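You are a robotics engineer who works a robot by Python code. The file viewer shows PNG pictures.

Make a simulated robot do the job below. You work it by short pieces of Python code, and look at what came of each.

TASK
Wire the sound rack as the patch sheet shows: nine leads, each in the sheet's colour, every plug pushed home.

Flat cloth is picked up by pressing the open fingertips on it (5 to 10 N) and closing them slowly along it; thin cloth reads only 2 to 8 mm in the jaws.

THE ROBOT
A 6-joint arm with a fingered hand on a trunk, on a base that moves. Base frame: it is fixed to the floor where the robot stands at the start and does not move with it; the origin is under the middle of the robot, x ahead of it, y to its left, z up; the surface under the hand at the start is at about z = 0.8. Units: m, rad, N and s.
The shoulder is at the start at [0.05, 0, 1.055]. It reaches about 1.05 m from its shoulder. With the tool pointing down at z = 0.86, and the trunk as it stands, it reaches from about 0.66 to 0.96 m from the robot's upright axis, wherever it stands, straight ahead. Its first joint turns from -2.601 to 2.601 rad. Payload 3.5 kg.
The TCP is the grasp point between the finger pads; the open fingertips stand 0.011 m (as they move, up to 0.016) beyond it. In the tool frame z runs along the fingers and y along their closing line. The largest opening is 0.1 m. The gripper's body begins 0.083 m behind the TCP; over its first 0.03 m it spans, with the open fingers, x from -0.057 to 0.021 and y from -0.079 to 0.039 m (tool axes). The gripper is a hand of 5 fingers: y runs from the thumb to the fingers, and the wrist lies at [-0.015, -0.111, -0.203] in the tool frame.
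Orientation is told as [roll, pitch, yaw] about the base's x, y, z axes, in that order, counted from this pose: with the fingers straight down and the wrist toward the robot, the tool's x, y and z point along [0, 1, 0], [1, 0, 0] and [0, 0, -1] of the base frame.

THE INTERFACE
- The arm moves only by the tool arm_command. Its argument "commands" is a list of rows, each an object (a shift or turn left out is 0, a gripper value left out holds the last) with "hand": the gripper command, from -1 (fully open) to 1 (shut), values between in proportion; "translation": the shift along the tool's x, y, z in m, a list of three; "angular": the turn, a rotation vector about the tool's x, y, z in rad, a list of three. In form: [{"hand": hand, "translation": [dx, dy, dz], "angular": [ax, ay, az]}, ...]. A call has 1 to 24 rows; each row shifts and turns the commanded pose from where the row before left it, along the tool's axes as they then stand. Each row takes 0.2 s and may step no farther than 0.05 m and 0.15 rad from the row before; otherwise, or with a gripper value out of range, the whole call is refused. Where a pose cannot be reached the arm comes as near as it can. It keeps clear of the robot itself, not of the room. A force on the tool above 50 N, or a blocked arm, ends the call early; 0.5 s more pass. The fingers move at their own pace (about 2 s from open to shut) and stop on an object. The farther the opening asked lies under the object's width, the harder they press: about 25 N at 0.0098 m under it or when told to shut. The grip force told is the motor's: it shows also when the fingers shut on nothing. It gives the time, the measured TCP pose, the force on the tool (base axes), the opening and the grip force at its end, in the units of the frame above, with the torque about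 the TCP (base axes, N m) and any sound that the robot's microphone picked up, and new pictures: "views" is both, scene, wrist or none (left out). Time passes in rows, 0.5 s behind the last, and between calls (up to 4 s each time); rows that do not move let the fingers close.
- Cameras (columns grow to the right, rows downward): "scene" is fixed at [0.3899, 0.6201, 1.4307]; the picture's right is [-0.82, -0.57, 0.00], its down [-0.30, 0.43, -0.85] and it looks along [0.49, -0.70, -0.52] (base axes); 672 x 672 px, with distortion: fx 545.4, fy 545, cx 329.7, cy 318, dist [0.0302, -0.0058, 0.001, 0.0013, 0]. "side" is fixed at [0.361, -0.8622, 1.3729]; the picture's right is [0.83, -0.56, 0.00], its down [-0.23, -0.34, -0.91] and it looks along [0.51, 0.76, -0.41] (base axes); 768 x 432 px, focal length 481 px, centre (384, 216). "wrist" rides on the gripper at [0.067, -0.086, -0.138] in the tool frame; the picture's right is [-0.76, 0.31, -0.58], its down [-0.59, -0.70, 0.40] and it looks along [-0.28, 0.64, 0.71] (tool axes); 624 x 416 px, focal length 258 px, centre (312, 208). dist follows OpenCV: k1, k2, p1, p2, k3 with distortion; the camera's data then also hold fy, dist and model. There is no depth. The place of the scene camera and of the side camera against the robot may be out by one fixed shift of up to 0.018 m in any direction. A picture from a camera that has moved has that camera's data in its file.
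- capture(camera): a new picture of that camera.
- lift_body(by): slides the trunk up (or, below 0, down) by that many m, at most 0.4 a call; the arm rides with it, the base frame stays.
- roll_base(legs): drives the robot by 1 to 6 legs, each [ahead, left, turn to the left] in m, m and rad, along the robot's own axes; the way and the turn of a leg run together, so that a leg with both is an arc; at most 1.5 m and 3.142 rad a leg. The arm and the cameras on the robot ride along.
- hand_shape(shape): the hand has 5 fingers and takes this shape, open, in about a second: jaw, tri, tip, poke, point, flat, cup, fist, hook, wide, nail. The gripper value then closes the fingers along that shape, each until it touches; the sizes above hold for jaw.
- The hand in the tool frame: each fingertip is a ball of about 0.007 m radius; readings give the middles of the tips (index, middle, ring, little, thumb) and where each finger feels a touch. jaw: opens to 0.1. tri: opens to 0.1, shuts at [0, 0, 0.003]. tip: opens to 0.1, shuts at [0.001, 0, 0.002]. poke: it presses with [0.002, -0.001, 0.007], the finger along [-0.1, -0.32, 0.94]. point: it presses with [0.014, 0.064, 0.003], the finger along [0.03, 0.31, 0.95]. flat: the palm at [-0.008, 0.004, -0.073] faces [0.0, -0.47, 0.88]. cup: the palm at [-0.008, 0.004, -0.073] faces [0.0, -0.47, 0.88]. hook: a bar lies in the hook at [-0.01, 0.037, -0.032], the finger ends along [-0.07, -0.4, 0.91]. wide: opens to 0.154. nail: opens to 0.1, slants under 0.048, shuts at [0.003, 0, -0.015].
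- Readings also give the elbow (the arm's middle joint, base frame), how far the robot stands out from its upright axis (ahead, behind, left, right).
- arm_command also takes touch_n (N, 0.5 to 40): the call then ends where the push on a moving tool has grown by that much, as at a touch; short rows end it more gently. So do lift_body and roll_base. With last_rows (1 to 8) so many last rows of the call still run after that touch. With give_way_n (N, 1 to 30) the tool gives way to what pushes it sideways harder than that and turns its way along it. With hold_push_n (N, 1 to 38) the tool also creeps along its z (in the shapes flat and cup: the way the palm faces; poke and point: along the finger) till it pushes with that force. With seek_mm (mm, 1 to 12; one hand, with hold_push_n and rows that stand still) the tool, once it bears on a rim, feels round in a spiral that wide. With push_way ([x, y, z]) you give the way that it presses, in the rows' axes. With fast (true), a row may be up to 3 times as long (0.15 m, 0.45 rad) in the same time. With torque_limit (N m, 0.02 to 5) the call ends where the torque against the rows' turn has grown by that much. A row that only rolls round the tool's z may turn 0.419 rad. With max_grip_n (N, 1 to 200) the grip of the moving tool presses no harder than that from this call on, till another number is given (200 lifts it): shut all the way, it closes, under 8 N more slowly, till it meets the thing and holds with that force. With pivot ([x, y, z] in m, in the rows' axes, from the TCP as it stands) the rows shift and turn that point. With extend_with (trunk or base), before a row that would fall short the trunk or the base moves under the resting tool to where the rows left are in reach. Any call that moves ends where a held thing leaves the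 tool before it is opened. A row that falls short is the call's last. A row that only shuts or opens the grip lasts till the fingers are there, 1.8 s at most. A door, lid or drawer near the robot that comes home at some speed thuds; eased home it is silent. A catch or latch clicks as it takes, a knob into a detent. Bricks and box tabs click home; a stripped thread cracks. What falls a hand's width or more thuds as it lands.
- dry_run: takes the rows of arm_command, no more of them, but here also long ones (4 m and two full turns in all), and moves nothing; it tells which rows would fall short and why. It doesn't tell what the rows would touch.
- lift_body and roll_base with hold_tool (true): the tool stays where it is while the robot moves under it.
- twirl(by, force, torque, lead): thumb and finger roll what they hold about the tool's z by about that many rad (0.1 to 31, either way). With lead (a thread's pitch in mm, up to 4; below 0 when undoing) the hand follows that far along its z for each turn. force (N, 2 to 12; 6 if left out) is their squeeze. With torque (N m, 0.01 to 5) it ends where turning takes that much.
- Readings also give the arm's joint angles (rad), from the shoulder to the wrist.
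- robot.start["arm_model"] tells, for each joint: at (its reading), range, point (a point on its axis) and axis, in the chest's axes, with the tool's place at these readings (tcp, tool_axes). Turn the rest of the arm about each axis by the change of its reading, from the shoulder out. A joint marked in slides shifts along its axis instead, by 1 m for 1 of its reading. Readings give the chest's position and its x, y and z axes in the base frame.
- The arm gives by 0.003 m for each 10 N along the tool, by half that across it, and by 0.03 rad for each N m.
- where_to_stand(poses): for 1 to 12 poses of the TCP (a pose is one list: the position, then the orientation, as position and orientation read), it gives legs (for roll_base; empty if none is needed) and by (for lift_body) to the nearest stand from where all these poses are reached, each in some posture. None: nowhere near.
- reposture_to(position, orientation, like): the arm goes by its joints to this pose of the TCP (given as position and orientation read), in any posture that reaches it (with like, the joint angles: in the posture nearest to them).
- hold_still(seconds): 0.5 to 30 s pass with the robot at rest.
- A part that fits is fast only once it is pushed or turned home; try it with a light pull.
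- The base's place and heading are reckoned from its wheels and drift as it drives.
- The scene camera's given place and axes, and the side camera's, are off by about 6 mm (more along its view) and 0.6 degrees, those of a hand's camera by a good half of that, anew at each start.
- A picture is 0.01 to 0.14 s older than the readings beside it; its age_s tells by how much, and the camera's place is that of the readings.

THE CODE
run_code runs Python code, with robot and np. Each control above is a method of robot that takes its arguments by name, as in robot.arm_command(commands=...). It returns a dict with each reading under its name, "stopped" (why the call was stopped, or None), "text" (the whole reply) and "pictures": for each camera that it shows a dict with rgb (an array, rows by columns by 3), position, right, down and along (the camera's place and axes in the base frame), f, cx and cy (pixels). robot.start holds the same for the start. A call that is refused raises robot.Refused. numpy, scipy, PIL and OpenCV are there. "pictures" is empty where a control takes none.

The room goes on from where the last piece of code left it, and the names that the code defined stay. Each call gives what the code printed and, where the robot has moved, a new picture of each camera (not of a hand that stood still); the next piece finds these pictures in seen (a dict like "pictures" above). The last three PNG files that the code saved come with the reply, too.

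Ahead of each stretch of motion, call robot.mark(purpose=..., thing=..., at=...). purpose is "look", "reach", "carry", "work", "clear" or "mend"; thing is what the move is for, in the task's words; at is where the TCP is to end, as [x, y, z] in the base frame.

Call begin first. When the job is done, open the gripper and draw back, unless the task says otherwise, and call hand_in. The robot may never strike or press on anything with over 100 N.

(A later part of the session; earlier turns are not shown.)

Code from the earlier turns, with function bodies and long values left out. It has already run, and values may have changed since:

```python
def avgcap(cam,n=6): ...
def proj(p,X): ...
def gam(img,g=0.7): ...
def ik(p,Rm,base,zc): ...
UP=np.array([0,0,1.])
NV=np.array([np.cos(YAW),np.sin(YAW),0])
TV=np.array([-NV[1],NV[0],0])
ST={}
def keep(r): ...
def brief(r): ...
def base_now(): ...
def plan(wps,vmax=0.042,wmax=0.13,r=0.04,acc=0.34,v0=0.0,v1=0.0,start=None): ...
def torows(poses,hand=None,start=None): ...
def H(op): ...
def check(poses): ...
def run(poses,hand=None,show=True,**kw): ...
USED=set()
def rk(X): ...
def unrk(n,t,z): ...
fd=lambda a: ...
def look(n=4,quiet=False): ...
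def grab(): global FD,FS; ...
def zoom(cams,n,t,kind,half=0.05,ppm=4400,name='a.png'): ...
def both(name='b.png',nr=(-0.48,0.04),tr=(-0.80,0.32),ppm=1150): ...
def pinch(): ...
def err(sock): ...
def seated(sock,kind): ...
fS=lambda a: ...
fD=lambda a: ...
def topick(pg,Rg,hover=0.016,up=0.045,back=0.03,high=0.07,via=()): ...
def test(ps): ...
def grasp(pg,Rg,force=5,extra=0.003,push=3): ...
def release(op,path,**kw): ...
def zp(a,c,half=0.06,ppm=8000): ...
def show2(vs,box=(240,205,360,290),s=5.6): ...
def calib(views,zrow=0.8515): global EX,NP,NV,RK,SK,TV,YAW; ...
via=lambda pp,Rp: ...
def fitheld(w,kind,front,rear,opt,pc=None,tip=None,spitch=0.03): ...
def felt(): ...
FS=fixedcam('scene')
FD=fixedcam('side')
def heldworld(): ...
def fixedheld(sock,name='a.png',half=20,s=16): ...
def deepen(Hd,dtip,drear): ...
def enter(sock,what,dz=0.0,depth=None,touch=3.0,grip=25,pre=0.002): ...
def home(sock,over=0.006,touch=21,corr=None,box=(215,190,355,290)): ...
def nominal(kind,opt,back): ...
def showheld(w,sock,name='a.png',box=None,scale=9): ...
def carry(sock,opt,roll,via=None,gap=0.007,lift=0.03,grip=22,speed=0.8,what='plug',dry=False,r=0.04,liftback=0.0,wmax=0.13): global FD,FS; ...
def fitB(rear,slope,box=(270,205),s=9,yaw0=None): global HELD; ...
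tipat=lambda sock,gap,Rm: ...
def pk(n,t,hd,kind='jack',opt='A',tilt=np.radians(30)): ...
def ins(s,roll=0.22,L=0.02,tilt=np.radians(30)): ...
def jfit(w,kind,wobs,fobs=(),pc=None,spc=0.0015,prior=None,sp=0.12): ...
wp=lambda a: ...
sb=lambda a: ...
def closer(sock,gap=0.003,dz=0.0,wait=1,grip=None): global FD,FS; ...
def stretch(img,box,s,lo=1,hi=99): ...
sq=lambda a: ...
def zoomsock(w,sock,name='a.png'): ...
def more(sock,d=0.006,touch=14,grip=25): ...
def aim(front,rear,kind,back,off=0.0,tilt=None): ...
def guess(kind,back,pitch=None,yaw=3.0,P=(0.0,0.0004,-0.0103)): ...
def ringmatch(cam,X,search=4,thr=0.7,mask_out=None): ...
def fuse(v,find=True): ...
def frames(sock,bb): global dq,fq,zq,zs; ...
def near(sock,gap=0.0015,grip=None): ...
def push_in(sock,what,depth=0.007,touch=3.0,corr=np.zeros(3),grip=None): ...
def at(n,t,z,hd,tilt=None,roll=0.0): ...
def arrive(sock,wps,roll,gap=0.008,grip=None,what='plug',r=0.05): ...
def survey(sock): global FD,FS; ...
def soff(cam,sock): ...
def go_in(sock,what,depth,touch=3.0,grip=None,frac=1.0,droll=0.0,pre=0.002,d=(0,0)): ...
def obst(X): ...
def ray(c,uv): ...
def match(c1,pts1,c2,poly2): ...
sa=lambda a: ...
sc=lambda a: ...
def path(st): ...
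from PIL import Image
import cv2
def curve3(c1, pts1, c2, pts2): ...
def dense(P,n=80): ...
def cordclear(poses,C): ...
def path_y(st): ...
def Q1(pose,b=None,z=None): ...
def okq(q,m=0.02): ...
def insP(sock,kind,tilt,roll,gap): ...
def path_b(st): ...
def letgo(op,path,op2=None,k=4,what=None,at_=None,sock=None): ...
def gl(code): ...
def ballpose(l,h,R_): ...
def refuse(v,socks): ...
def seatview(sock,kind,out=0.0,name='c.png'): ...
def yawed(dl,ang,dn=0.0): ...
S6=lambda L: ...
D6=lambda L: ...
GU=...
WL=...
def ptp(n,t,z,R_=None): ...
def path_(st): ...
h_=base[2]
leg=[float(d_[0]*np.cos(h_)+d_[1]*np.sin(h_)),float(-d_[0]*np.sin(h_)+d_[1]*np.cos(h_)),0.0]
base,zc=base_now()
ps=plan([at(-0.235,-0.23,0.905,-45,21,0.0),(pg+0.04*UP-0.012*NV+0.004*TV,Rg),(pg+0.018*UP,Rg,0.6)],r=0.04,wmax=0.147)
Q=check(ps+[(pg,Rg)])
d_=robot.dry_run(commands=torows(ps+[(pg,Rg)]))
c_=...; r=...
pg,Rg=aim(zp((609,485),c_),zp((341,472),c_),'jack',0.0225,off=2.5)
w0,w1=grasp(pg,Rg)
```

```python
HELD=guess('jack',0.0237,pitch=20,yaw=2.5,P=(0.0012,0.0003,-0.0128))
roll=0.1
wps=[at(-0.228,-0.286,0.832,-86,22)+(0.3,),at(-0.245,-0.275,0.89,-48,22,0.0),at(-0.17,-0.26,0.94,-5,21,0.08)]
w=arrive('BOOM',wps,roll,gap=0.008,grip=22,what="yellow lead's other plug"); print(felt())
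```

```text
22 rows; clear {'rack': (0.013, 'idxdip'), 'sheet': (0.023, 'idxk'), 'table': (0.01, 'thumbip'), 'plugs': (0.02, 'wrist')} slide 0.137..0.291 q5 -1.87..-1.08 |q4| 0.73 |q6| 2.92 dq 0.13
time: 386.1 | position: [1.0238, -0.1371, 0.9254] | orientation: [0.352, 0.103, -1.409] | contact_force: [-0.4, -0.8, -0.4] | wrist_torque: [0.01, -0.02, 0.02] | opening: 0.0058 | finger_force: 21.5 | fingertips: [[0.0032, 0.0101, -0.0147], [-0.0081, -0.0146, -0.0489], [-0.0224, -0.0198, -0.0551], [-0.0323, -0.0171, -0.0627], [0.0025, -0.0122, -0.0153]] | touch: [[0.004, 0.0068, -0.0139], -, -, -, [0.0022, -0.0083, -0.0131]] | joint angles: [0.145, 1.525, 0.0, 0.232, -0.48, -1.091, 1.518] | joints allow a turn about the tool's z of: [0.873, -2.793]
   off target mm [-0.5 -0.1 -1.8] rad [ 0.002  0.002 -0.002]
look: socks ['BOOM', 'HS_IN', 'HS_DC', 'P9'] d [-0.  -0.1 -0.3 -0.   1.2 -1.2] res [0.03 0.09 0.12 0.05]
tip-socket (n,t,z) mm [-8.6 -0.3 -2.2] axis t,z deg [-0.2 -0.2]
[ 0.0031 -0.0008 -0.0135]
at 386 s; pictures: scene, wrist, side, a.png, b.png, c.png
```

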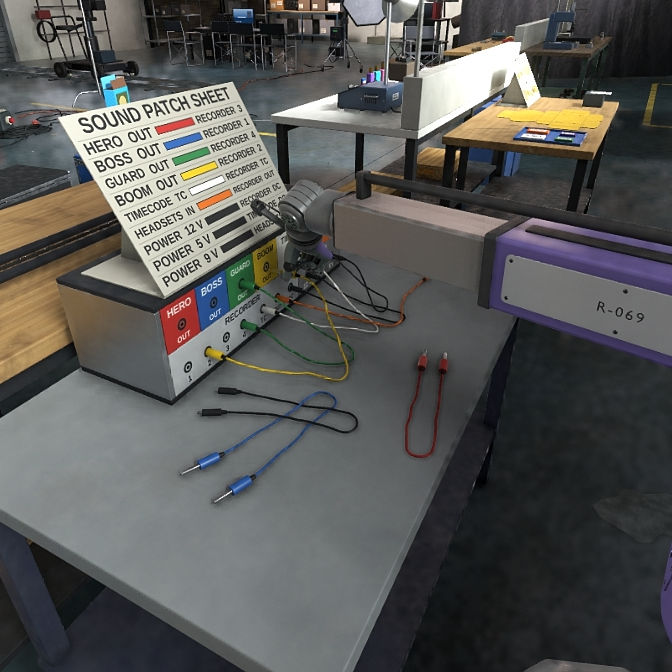

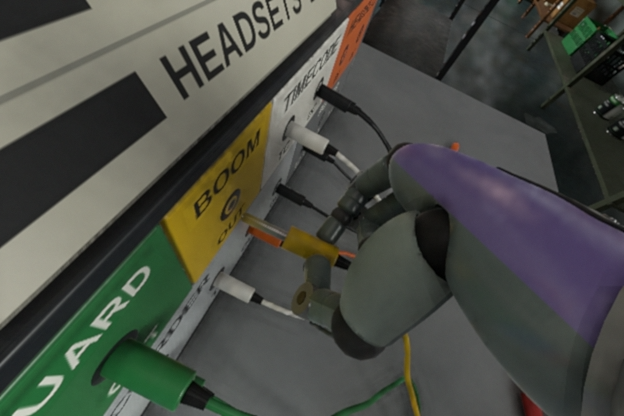

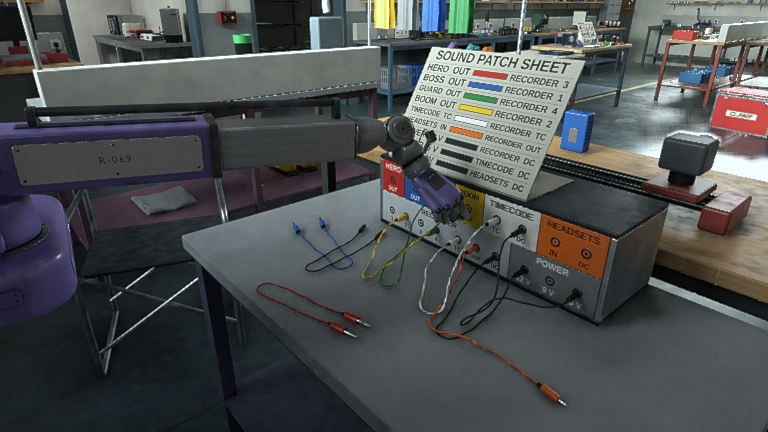

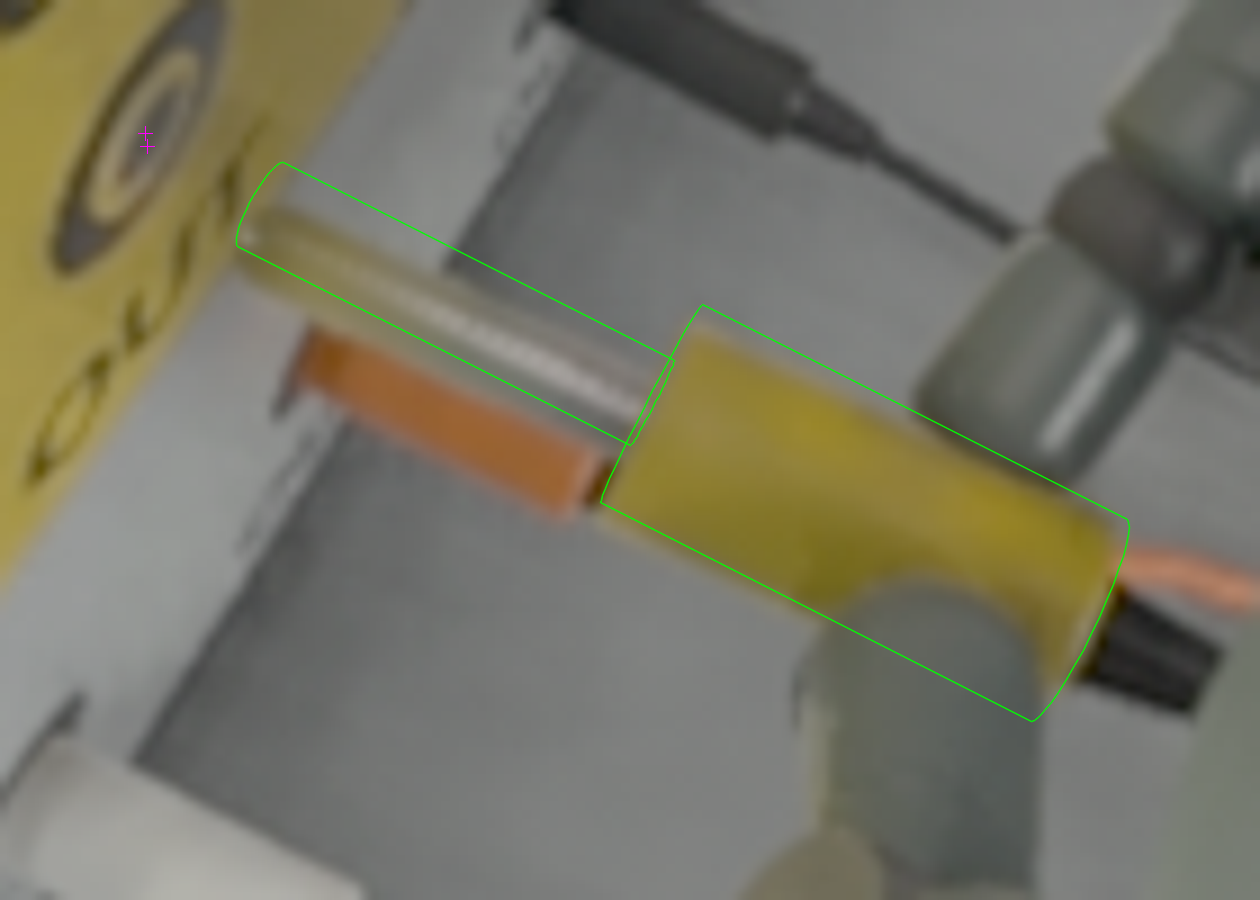

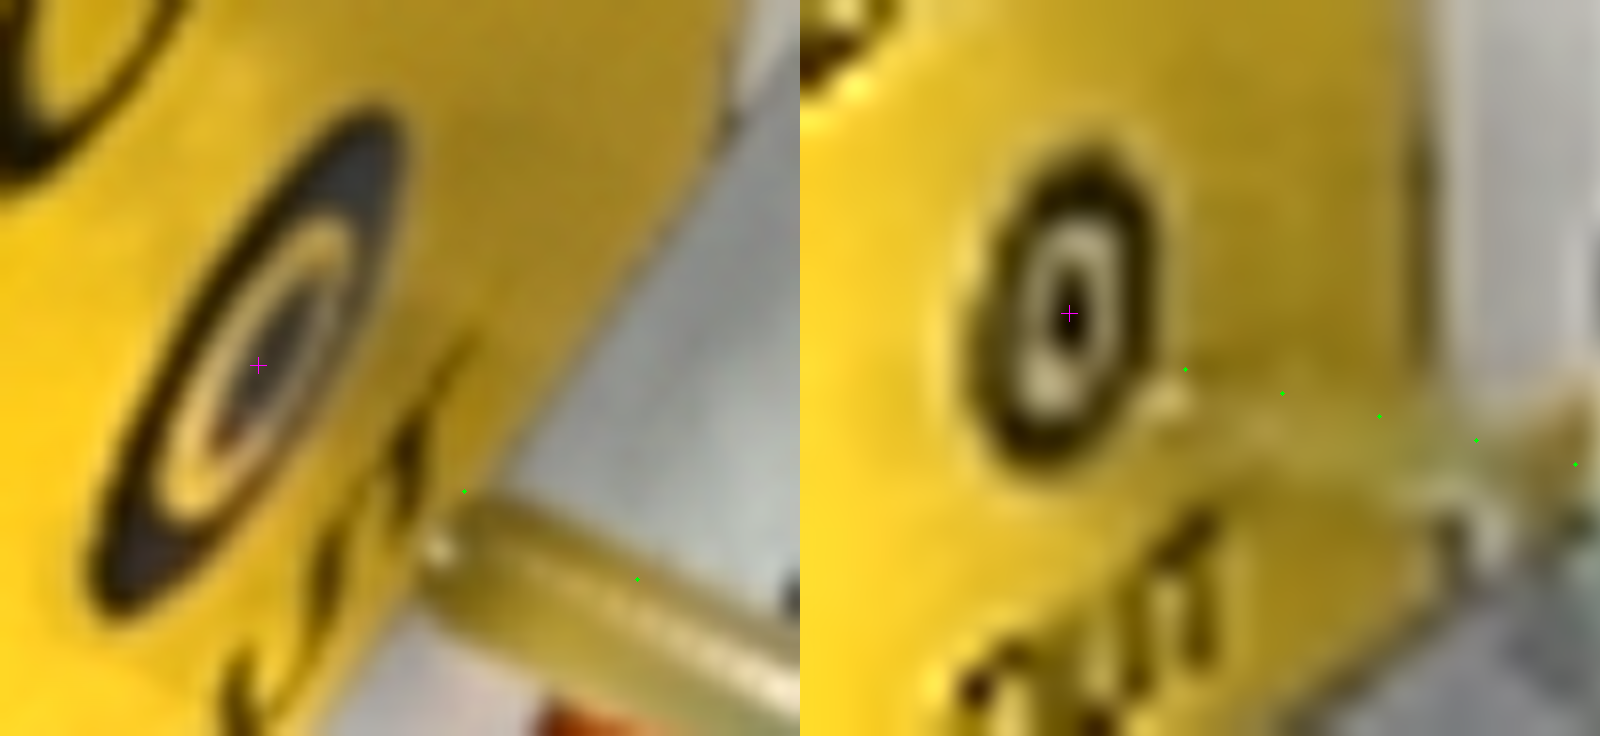

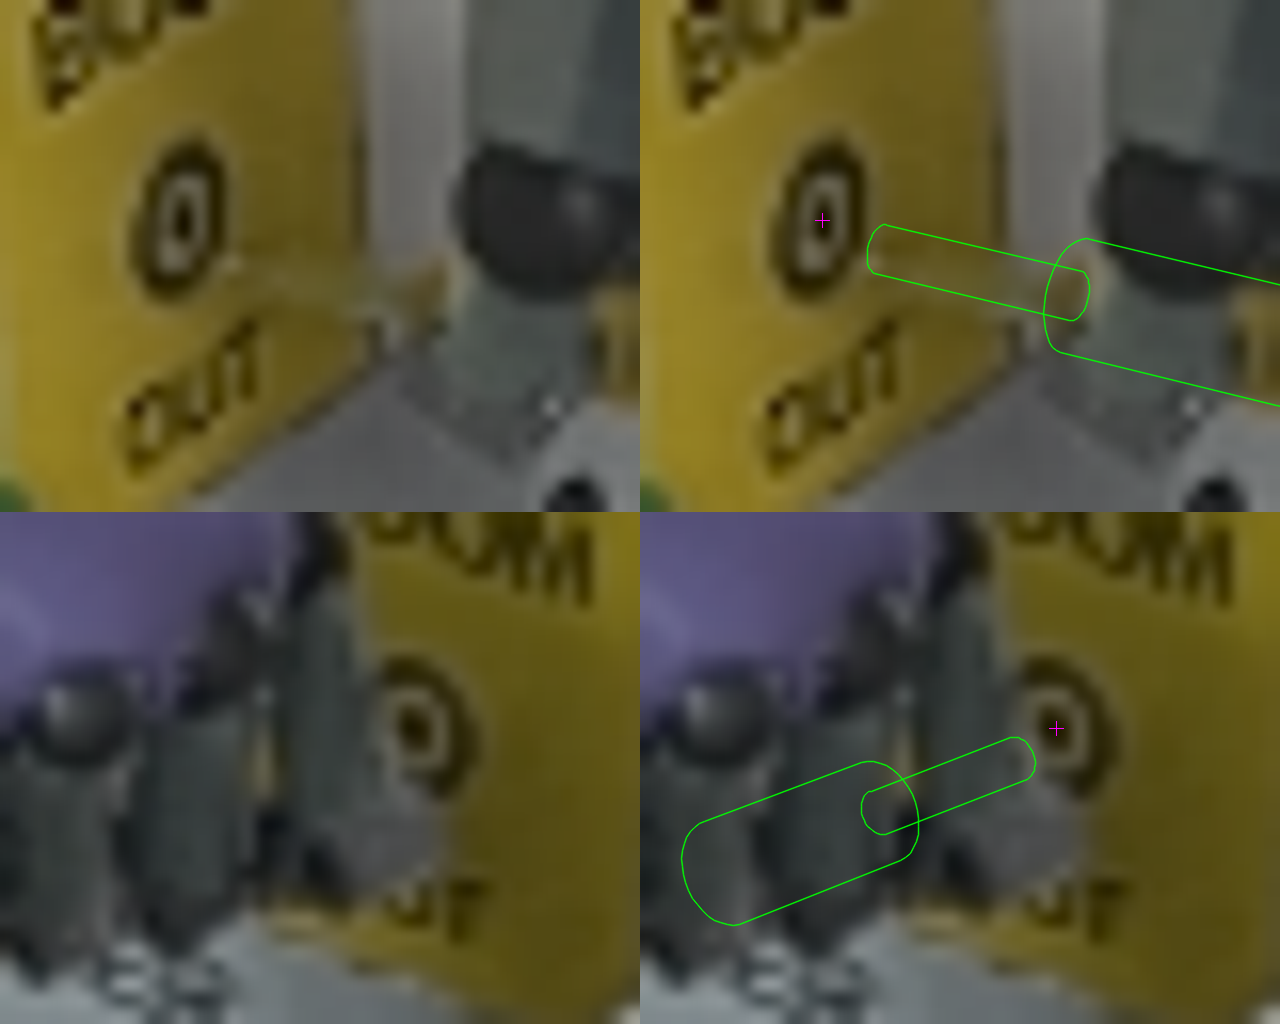

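```python
off=soff(FS,'BOOM'); print(off)
HELD=jfit(w,'jack',[('front',wp((646,419)),0.35),('rear',wp((1076,622)),0.7),('axis',zq((466,552)),0.25),('axis',zq((700,660)),0.3),('tip',wp((241,236)),0.8)],
  [(FS,'axis',zs((1175,408))+off,0.35),(FS,'axis',zs((1300,438))+off,0.4),(FS,'axis',fq((620,347))+off,0.5)],pc=felt(),spc=0.003)
showheld(w,'BOOM'); bb=zoomsock(w,'BOOM','b.png'); fixedheld('BOOM','c.png')
```

```text
[-0.0124 -0.0837]
res [-0.2 -0.2  0.2 -0.3 -0.6 -0.4 -0.1  0.  -0.1  0.1  0.4  1.2 -0.4 -0.2 -0.5 -0.2] 
 axis at pinch [  1.6   0.1 -12. ] behind front 23.0 pitch 21.5 yaw 1.4
tip-socket (n,t,z) mm [-8.6  1.1 -4. ] axis t,z deg [ 1.1 -1.5]
at 386 s; pictures: a.png, b.png, c.png
```

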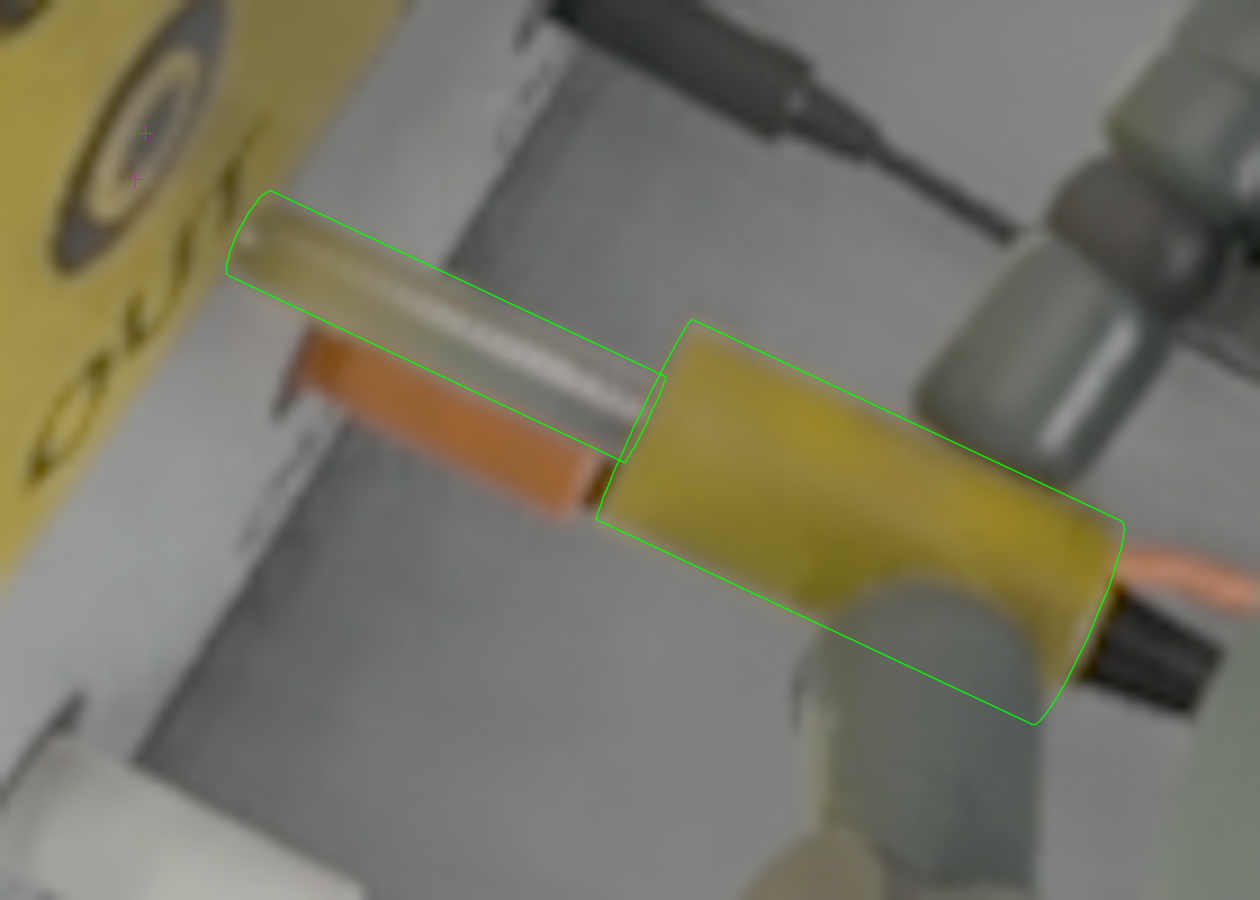

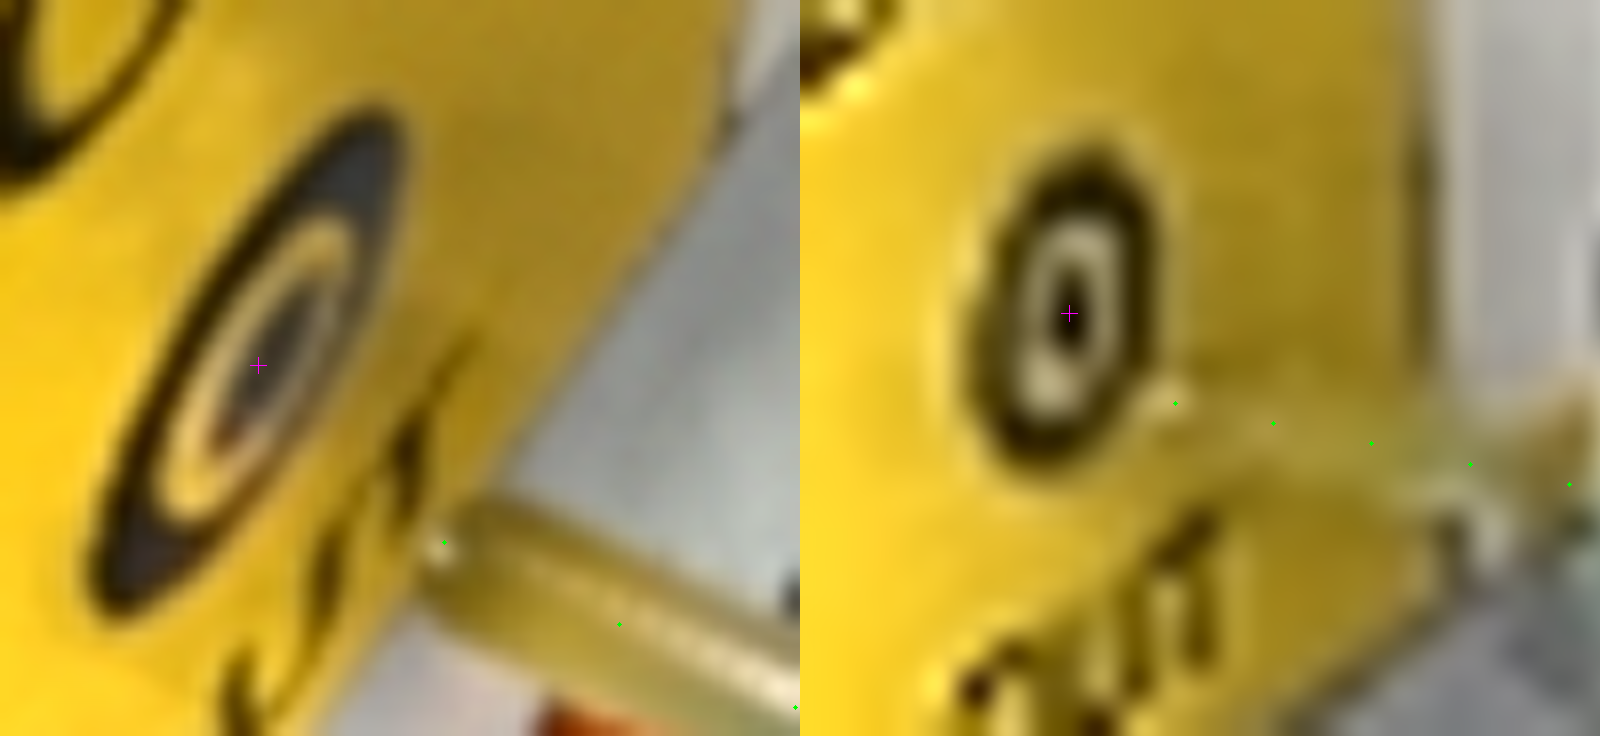

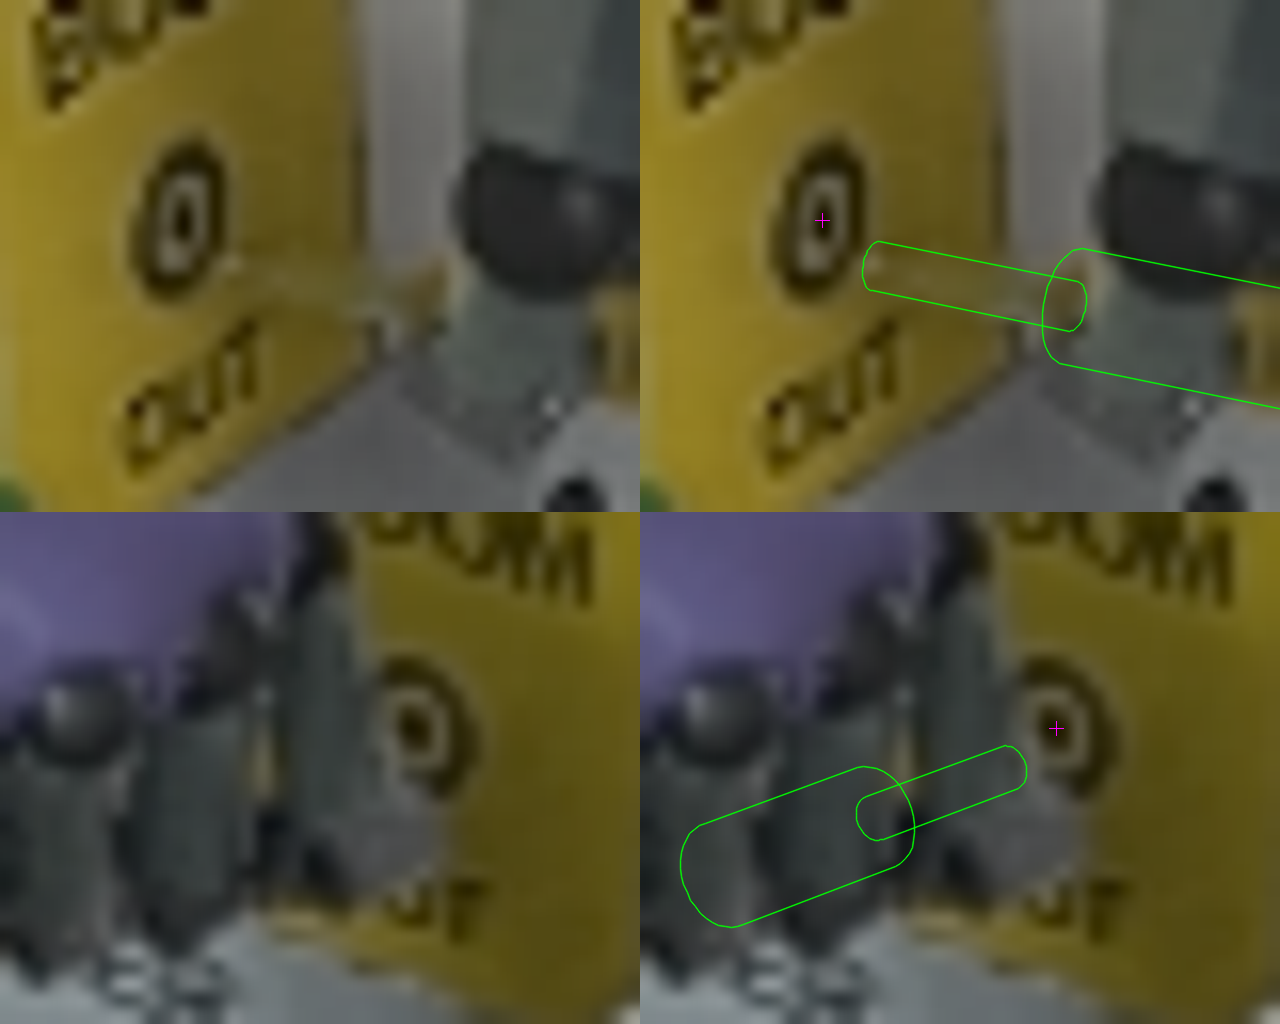

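```python
w,e,r=go_in('BOOM',"yellow lead's other plug",0.022,touch=4.0)
if e[0]>0.007:
    w,r=home('BOOM',over=0.008,touch=20,corr=0.0008*TV); print(USED)
else:
    FS['rgb']=avgcap('scene',12)['rgb']; bb=zoomsock(w,'BOOM','b.png')
```

```text
11 rows; clear {'rack': (0.014, 'thumbip'), 'sheet': (0.025, 'idxk'), 'table': (0.137, 'idxdip'), 'plugs': (0.025, 'idxpip')} slide 0.234..0.271 q5 -1.09..-1.08 |q4| 0.49 |q6| 1.56 dq 0.02
time: 388.5 | position: [1.0445, -0.1363, 0.9279] | orientation: [0.376, 0.099, -1.422] | contact_force: [3.0, 0.5, 0.1] | wrist_torque: [0.0, 0.04, -0.01] | opening: 0.0054 | finger_force: 21.8 | fingertips: [[0.0048, 0.0107, -0.0148], [-0.0081, -0.0146, -0.0489], [-0.0224, -0.0198, -0.0551], [-0.0323, -0.0171, -0.0627], [0.0034, -0.0122, -0.0148]] | touch: [[0.005, 0.0069, -0.0149], -, -, -, [0.0042, -0.0075, -0.0121]] | joint angles: [0.138, 1.527, 0.0, 0.248, -0.489, -1.082, 1.552] | joints allow a turn about the tool's z of: [0.873, -2.793] | stopped in row 9: the force on the tool changed by as much as was asked; the commanded pose now lies on the row's line, as far along as the tool got
   off target mm [-10.   -2.7   0. ] rad [-0.003  0.001  0.004]
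look: socks ['HS_IN', 'HS_DC'] d [0.3 1.1 0.1 0.5 0.5 0.3] res [0.04 0.01]
entered [12.2 -0.2  0.1]
tip-socket (n,t,z) mm [12.2 -0.2  0.1] axis t,z deg [ 0.3 -0.1]
time: 390.2 | position: [1.0636, -0.1325, 0.9295] | orientation: [0.384, 0.103, -1.428] | contact_force: [-16.9, -0.3, -2.5] | wrist_torque: [0.02, -0.2, -0.11] | opening: 0.0057 | finger_force: 25.1 | fingertips: [[0.0037, 0.0114, -0.0145], [-0.0081, -0.0146, -0.0489], [-0.0224, -0.0198, -0.0551], [-0.0323, -0.0171, -0.0627], [0.0008, -0.0108, -0.0145]] | touch: [[0.0031, 0.0066, -0.014], -, -, -, [0.002, -0.007, -0.0115]] | joint angles: [0.129, 1.529, 0.0, 0.269, -0.49, -1.086, 1.566] | joints allow a turn about the tool's z of: [0.524, -2.618] | heard: snap
   off target mm [-6.2 -1.1  1.5] rad [ 0.005 -0.008 -0.007]
look: socks [] d [-0.5 -0.2  0.1 -0.4  0.7 -0.3] res []
tip-socket [30.6 -0.3  2. ]
{'R2', 'R_OUT', 'TC_DC', 'R4', 'BOOM', 'GUARD', 'R_DC', 'P5', 'R_TC', 'TC_TC', 'P12'}
at 390 s; pictures: scene, wrist, side, a.png
```

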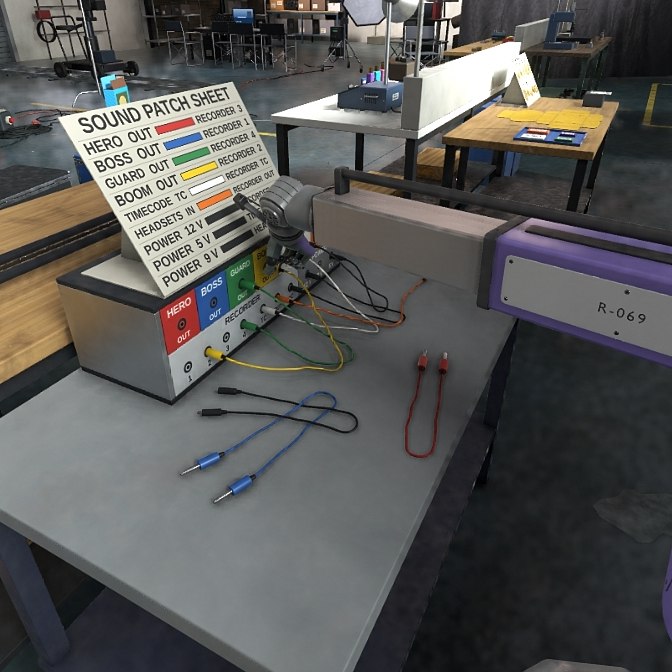

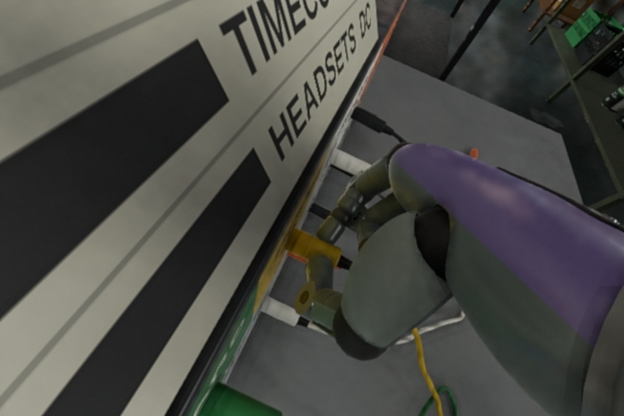

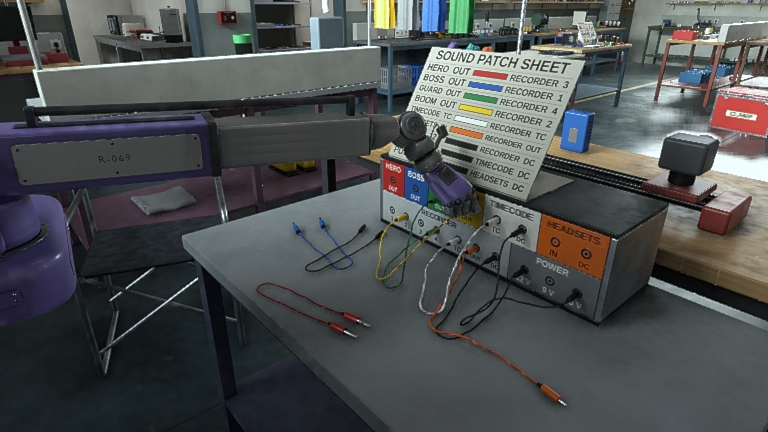

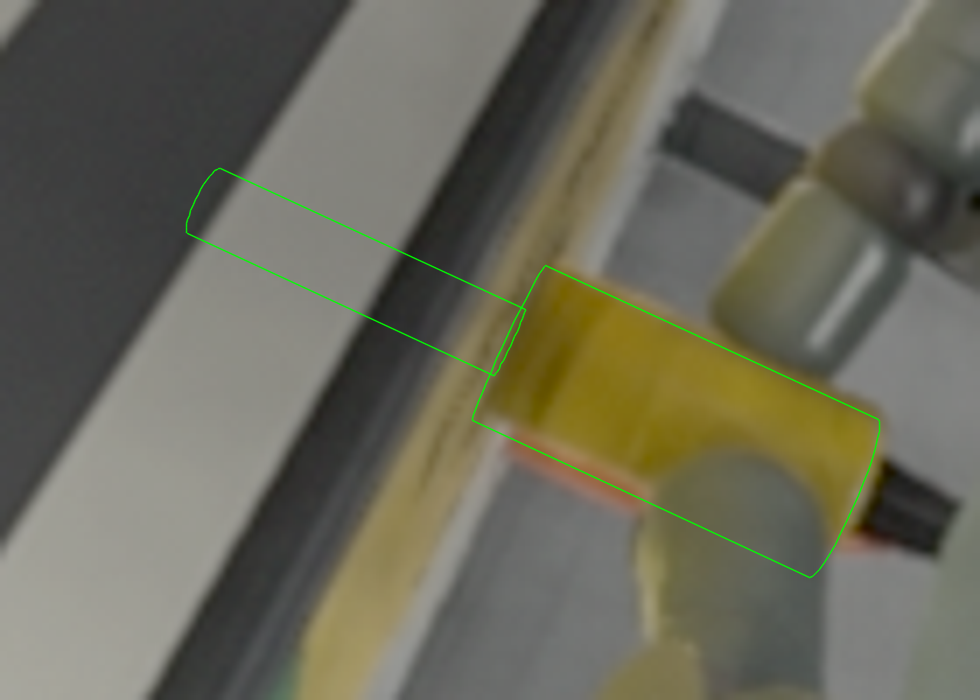

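```python
grab(); FS['rgb']=avgcap('scene',16)['rgb']; FD['rgb']=avgcap('side',16)['rgb']; both('b.png',nr=(-0.36,0.0),tr=(-0.3,0.25),ppm=2000)
ims=[]
for c in (FS,FD):
    u,v=proj(c,unrk(-0.225,-0.04,0.803))[0].round().astype(int)
    ims.append(cv2.resize(gam(c['rgb'][v-33:v+33,u-33:u+33],0.7),None,fx=12,fy=12,interpolation=cv2.INTER_LANCZOS4))
Image.fromarray(np.hstack(ims)).save('a.png')
```

```text
at 390 s; pictures: b.png, a.png
```

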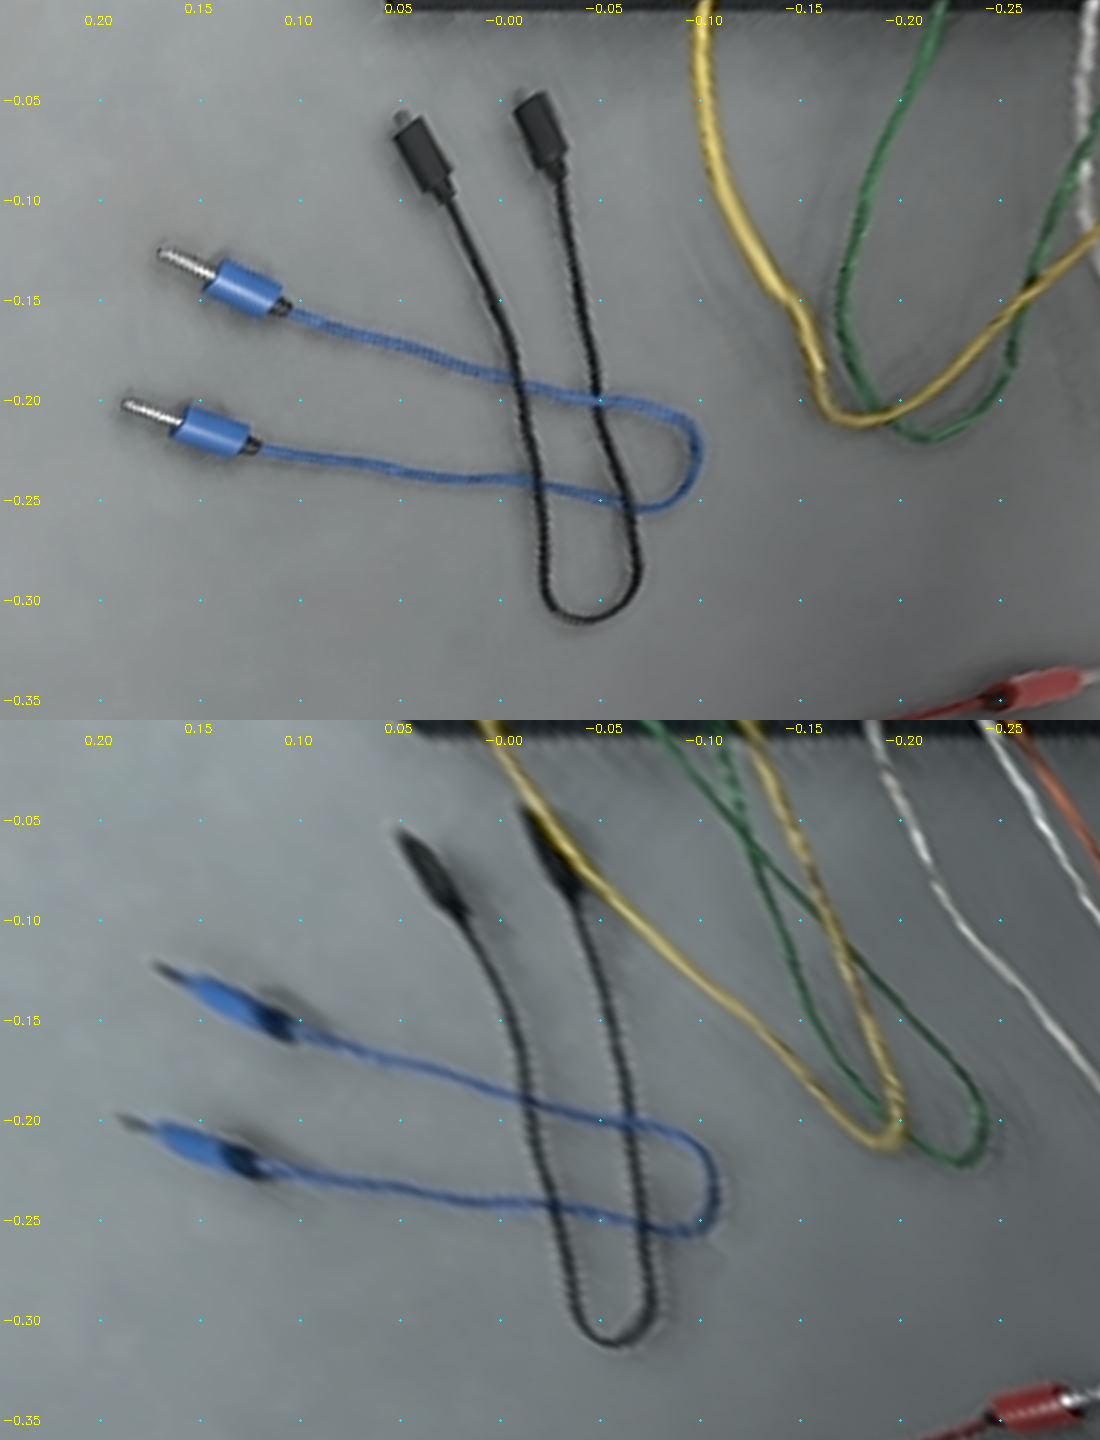

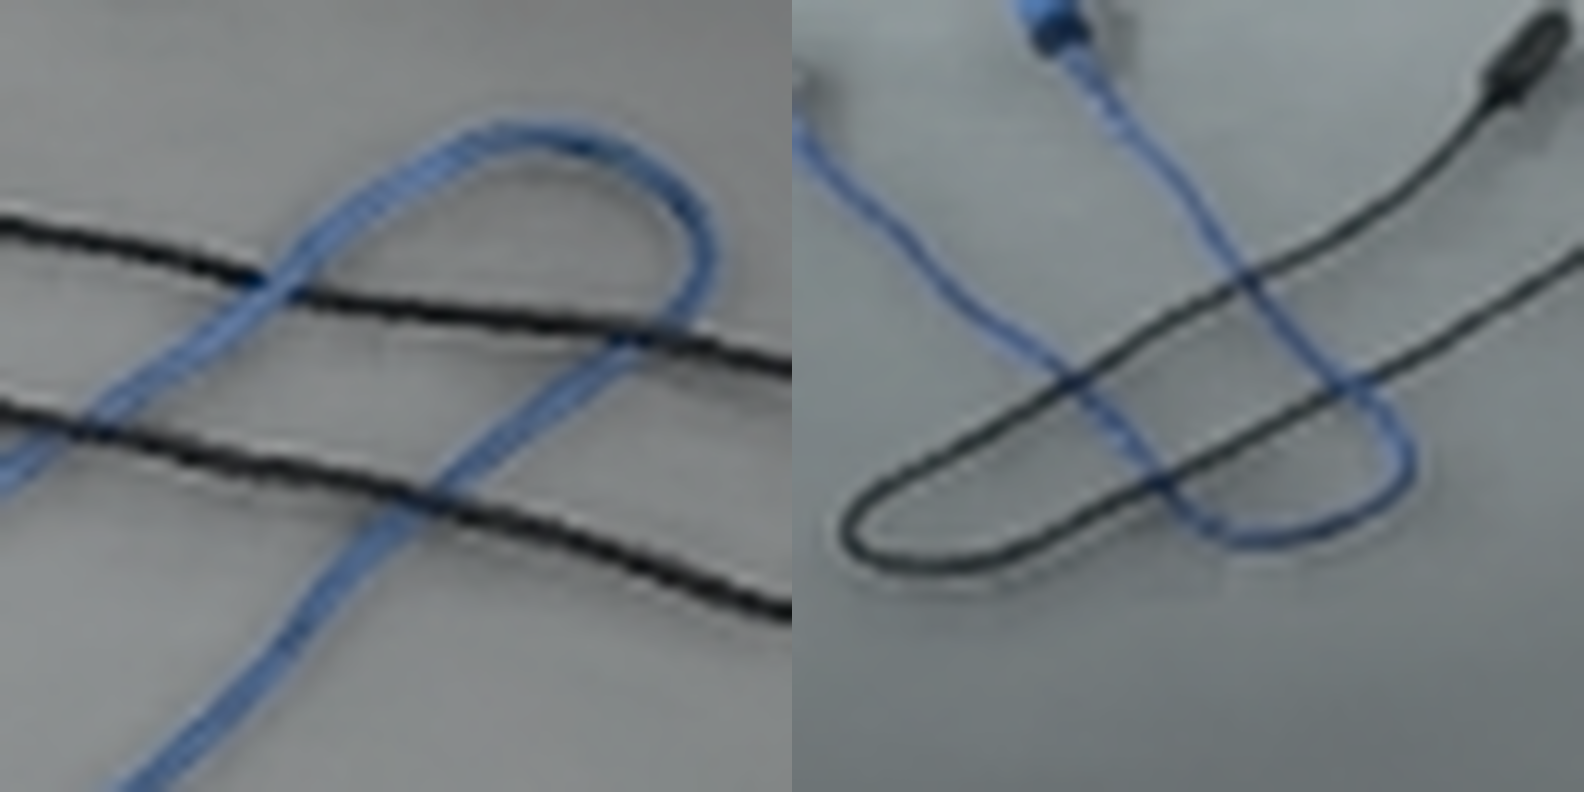

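```python
c_=(-0.23,-0.63); zoom([FS,FD],*c_,'mini',0.06,6400,'a.png')
T={'bA2':[at(-0.083,0.034,z,28,28) for z in (0.808,0.88)],
 'P9':[insP('P9','dc',26,0.24,g) for g in (-0.008,0.1)],'HSDC':[insP('HS_DC','dc',21,0.12,g) for g in (-0.008,0.1)],'HSIN':[insP('HS_IN','dc',21,0.12,g) for g in (-0.008,0.1)],
 'O2':[at(-0.229,-0.62,z,-92,23) for z in (0.808,0.83)],
 'red1':[at(-0.345,-0.263,z,-72,27) for z in (0.808,0.83)],'red2':[at(-0.383,-0.272,z,-72,27) for z in (0.808,0.83)],
 'blue1':[at(-0.147,0.123,z,65,28) for z in (0.808,0.86)],'blue2':[at(-0.217,0.14,z,72,22) for z in (0.808,0.86)],
 'R1':[insP('R1','jack',26,0.2,g) for g in (-0.008,0.1)],'R3':[insP('R3','jack',26,0.2,g) for g in (-0.008,0.1)],'HERO':[insP('HERO','jack',20,0.1,g) for g in (-0.008,0.1)]}
for bn in (-0.89,-0.87,-0.855,-0.84):
    for bt in (-0.08,-0.11,-0.14,-0.17,-0.20):
        b=list(unrk(bn,bt,0)[:2])+[0.0]
        print(bn,bt,'fails:',[k for k,v in T.items() if not all(okq(ik(p,R_,b,zc)) for p,R_ in v)],Q1(T['O2'][1],b),Q1(T['red1'][0],b)[[5,6]])
```

```text
-0.89 -0.08 fails: ['P9', 'HSDC', 'O2'] [ 0.43  1.39  0.    0.39 -0.62 -1.8   2.74] [-1.74  2.95]
-0.89 -0.11 fails: ['HSDC', 'O2', 'red1', 'red2'] [ 0.4   1.38  0.    0.37 -0.61 -1.81  2.77] [-1.77  2.99]
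-0.89 -0.14 fails: ['O2', 'red1', 'red2'] [ 0.37  1.38  0.    0.36 -0.6  -1.83  2.8 ] [-1.8   3.04]
-0.89 -0.17 fails: ['O2', 'red1', 'red2'] [ 0.34  1.38  0.    0.34 -0.59 -1.84  2.83] [-1.83  3.08]
-0.89 -0.2 fails: ['O2', 'red1', 'red2'] [ 0.3   1.37  0.    0.33 -0.57 -1.86  2.86] [-1.85  3.12]
-0.87 -0.08 fails: ['HSDC', 'O2'] [ 0.45  1.38  0.    0.37 -0.63 -1.79  2.74] [-1.73  2.96]
-0.87 -0.11 fails: ['O2', 'red1', 'red2'] [ 0.41  1.38  0.    0.36 -0.62 -1.8   2.76] [-1.76  3.  ]
-0.87 -0.14 fails: ['O2', 'red1', 'red2'] [ 0.38  1.38  0.    0.34 -0.6  -1.82  2.79] [-1.79  3.04]
-0.87 -0.17 fails: ['O2', 'red1', 'red2'] [ 0.35  1.37  0.    0.33 -0.59 -1.84  2.82] [-1.82  3.09]
-0.87 -0.2 fails: ['red1', 'red2'] [ 0.32  1.37  0.    0.31 -0.57 -1.85  2.85] [-1.85  3.13]
-0.855 -0.08 fails: ['O2'] [ 0.46  1.38  0.    0.36 -0.63 -1.78  2.73] [-1.73  2.96]
-0.855 -0.11 fails: ['O2', 'red1', 'red2'] [ 0.42  1.38  0.    0.34 -0.62 -1.8   2.76] [-1.76  3.  ]
-0.855 -0.14 fails: ['O2', 'red1', 'red2'] [ 0.39  1.37  0.    0.33 -0.61 -1.81  2.79] [-1.78  3.05]
-0.855 -0.17 fails: ['red1', 'red2'] [ 0.36  1.37  0.    0.31 -0.59 -1.83  2.82] [-1.81  3.09]
-0.855 -0.2 fails: ['red1', 'red2'] [ 0.32  1.37  0.    0.3  -0.58 -1.84  2.85] [-1.84  3.14]
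-0.84 -0.08 fails: ['O2'] [ 0.47  1.38  0.    0.35 -0.63 -1.77  2.72] [-1.72  2.96]
-0.84 -0.11 fails: ['O2', 'red1', 'red2'] [ 0.43  1.37  0.    0.33 -0.62 -1.79  2.75] [-1.75  3.01]
-0.84 -0.14 fails: ['red1', 'red2'] [ 0.4   1.37  0.    0.32 -0.61 -1.8   2.78] [-1.78  3.05]
-0.84 -0.17 fails: ['red1', 'red2'] [ 0.37  1.37  0.    0.3  -0.6  -1.82  2.81] [-1.81  3.1 ]
-0.84 -0.2 fails: ['red1', 'red2'] [ 0.33  1.36  0.    0.29 -0.58 -1.84  2.84] [-1.83  3.15]
at 390 s; pictures: a.png
```

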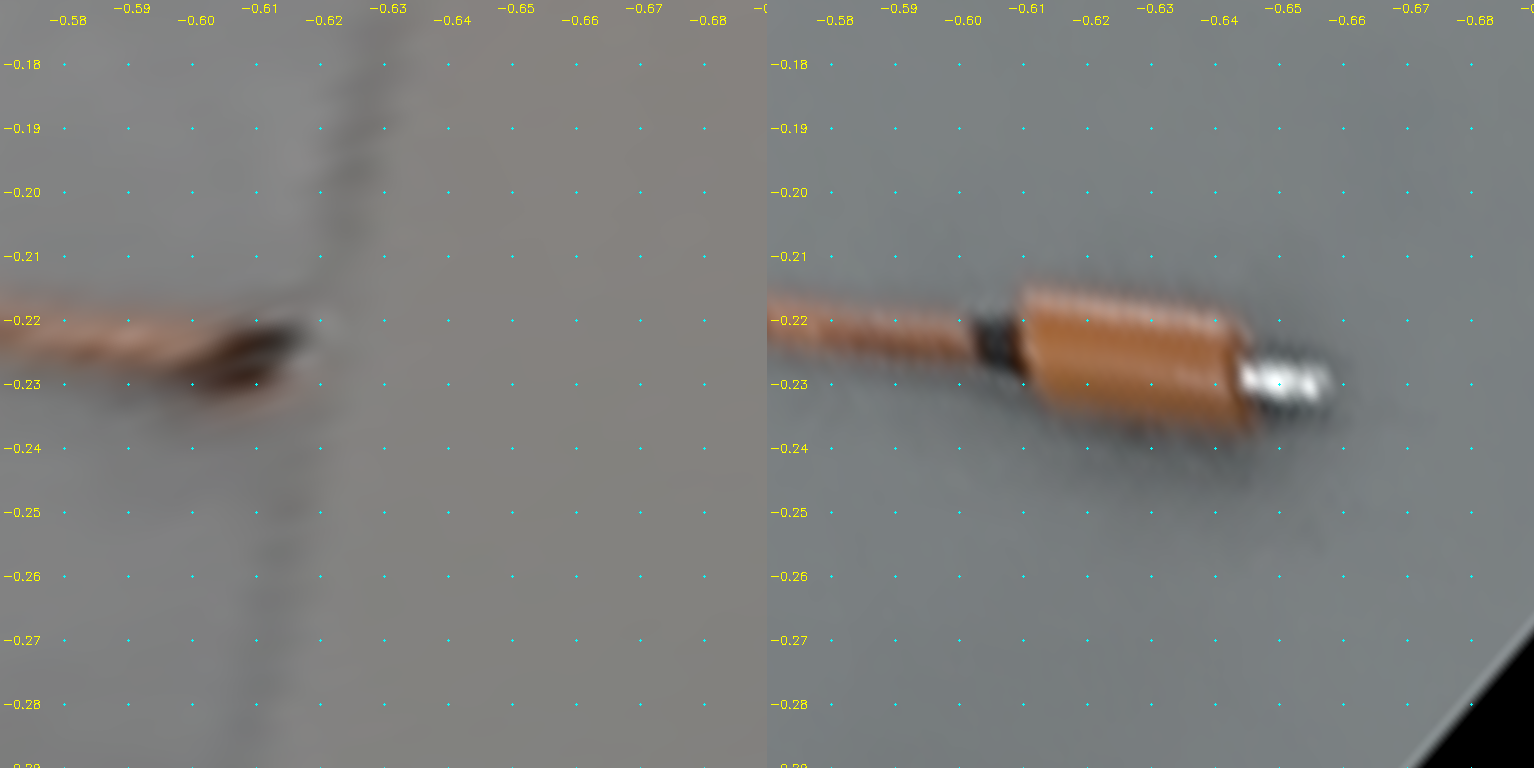

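```python
TILT=np.radians(28); SKIP='BOOM'
pg,Rg=aim((-0.063,0.046),(-0.089,0.030),'dc',0.0225)
def path_(st):
    p0_,R_=st
    return plan([(p0_+0.024*UP-0.026*NV,R_,0.5),at(-0.125,-0.2,0.975,5,24,0.05),at(-0.125,-0.02,0.93,22,27,0.0),(pg+0.05*UP-0.005*NV,Rg),(pg+0.016*UP,Rg,0.6)],start=st,r=0.05,wmax=0.147,vmax=0.047)
ps=path_((ST['p'],ST['R'])); print(cordclear(ps,dense(GU)))
r=letgo(0.025,path_,0.022,7,what="third black lead's first plug",at_=pg,sock="yellow lead's other plug"); SKIP=None
w=look(8); c_=(-0.078,0.037); zoom([w['cam']|{'rgb':gam(w['rgb'])}],*c_,'dc',0.06,8000); print(rk(pinch()))
```

```text
(np.float64(0.0377), 'thumbip', 0)
13 rows; clear {'rack': (0.025, 'thumbip'), 'sheet': (0.037, 'idxk'), 'table': (0.017, 'thumbip'), 'plugs': (0.031, 'idxpip')} slide 0.104..0.263 q5 -1.11..-0.68 |q4| 0.62 |q6| 1.62 dq 0.08
time: 395.2 | position: [0.9691, 0.1539, 0.8083] | orientation: [0.484, -0.006, -0.898] | contact_force: [-0.7, -0.8, 0.5] | wrist_torque: [0.01, 0.0, -0.01] | opening: 0.0214 | finger_force: 0.0 | fingertips: [[0.003, 0.0176, -0.0144], [-0.0092, -0.0123, -0.032], [-0.0235, -0.0172, -0.041], [-0.0331, -0.0156, -0.0486], [0.0041, -0.0191, -0.0143]] | joint angles: [-0.215, 1.292, 0.0, 0.15, -0.632, -0.681, 1.641] | joints allow a turn about the tool's z of: [2.094, -0.524]
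   off target mm [-0.3  3.4 -1.6]
look: socks ['R1', 'R3'] d [-0.4  0.1 -0.7  0.1  1.  -1.2] res [0.05 0.03]
[-0.0824  0.0378  0.8222]
at 395 s; pictures: scene, wrist, side, a.png
```

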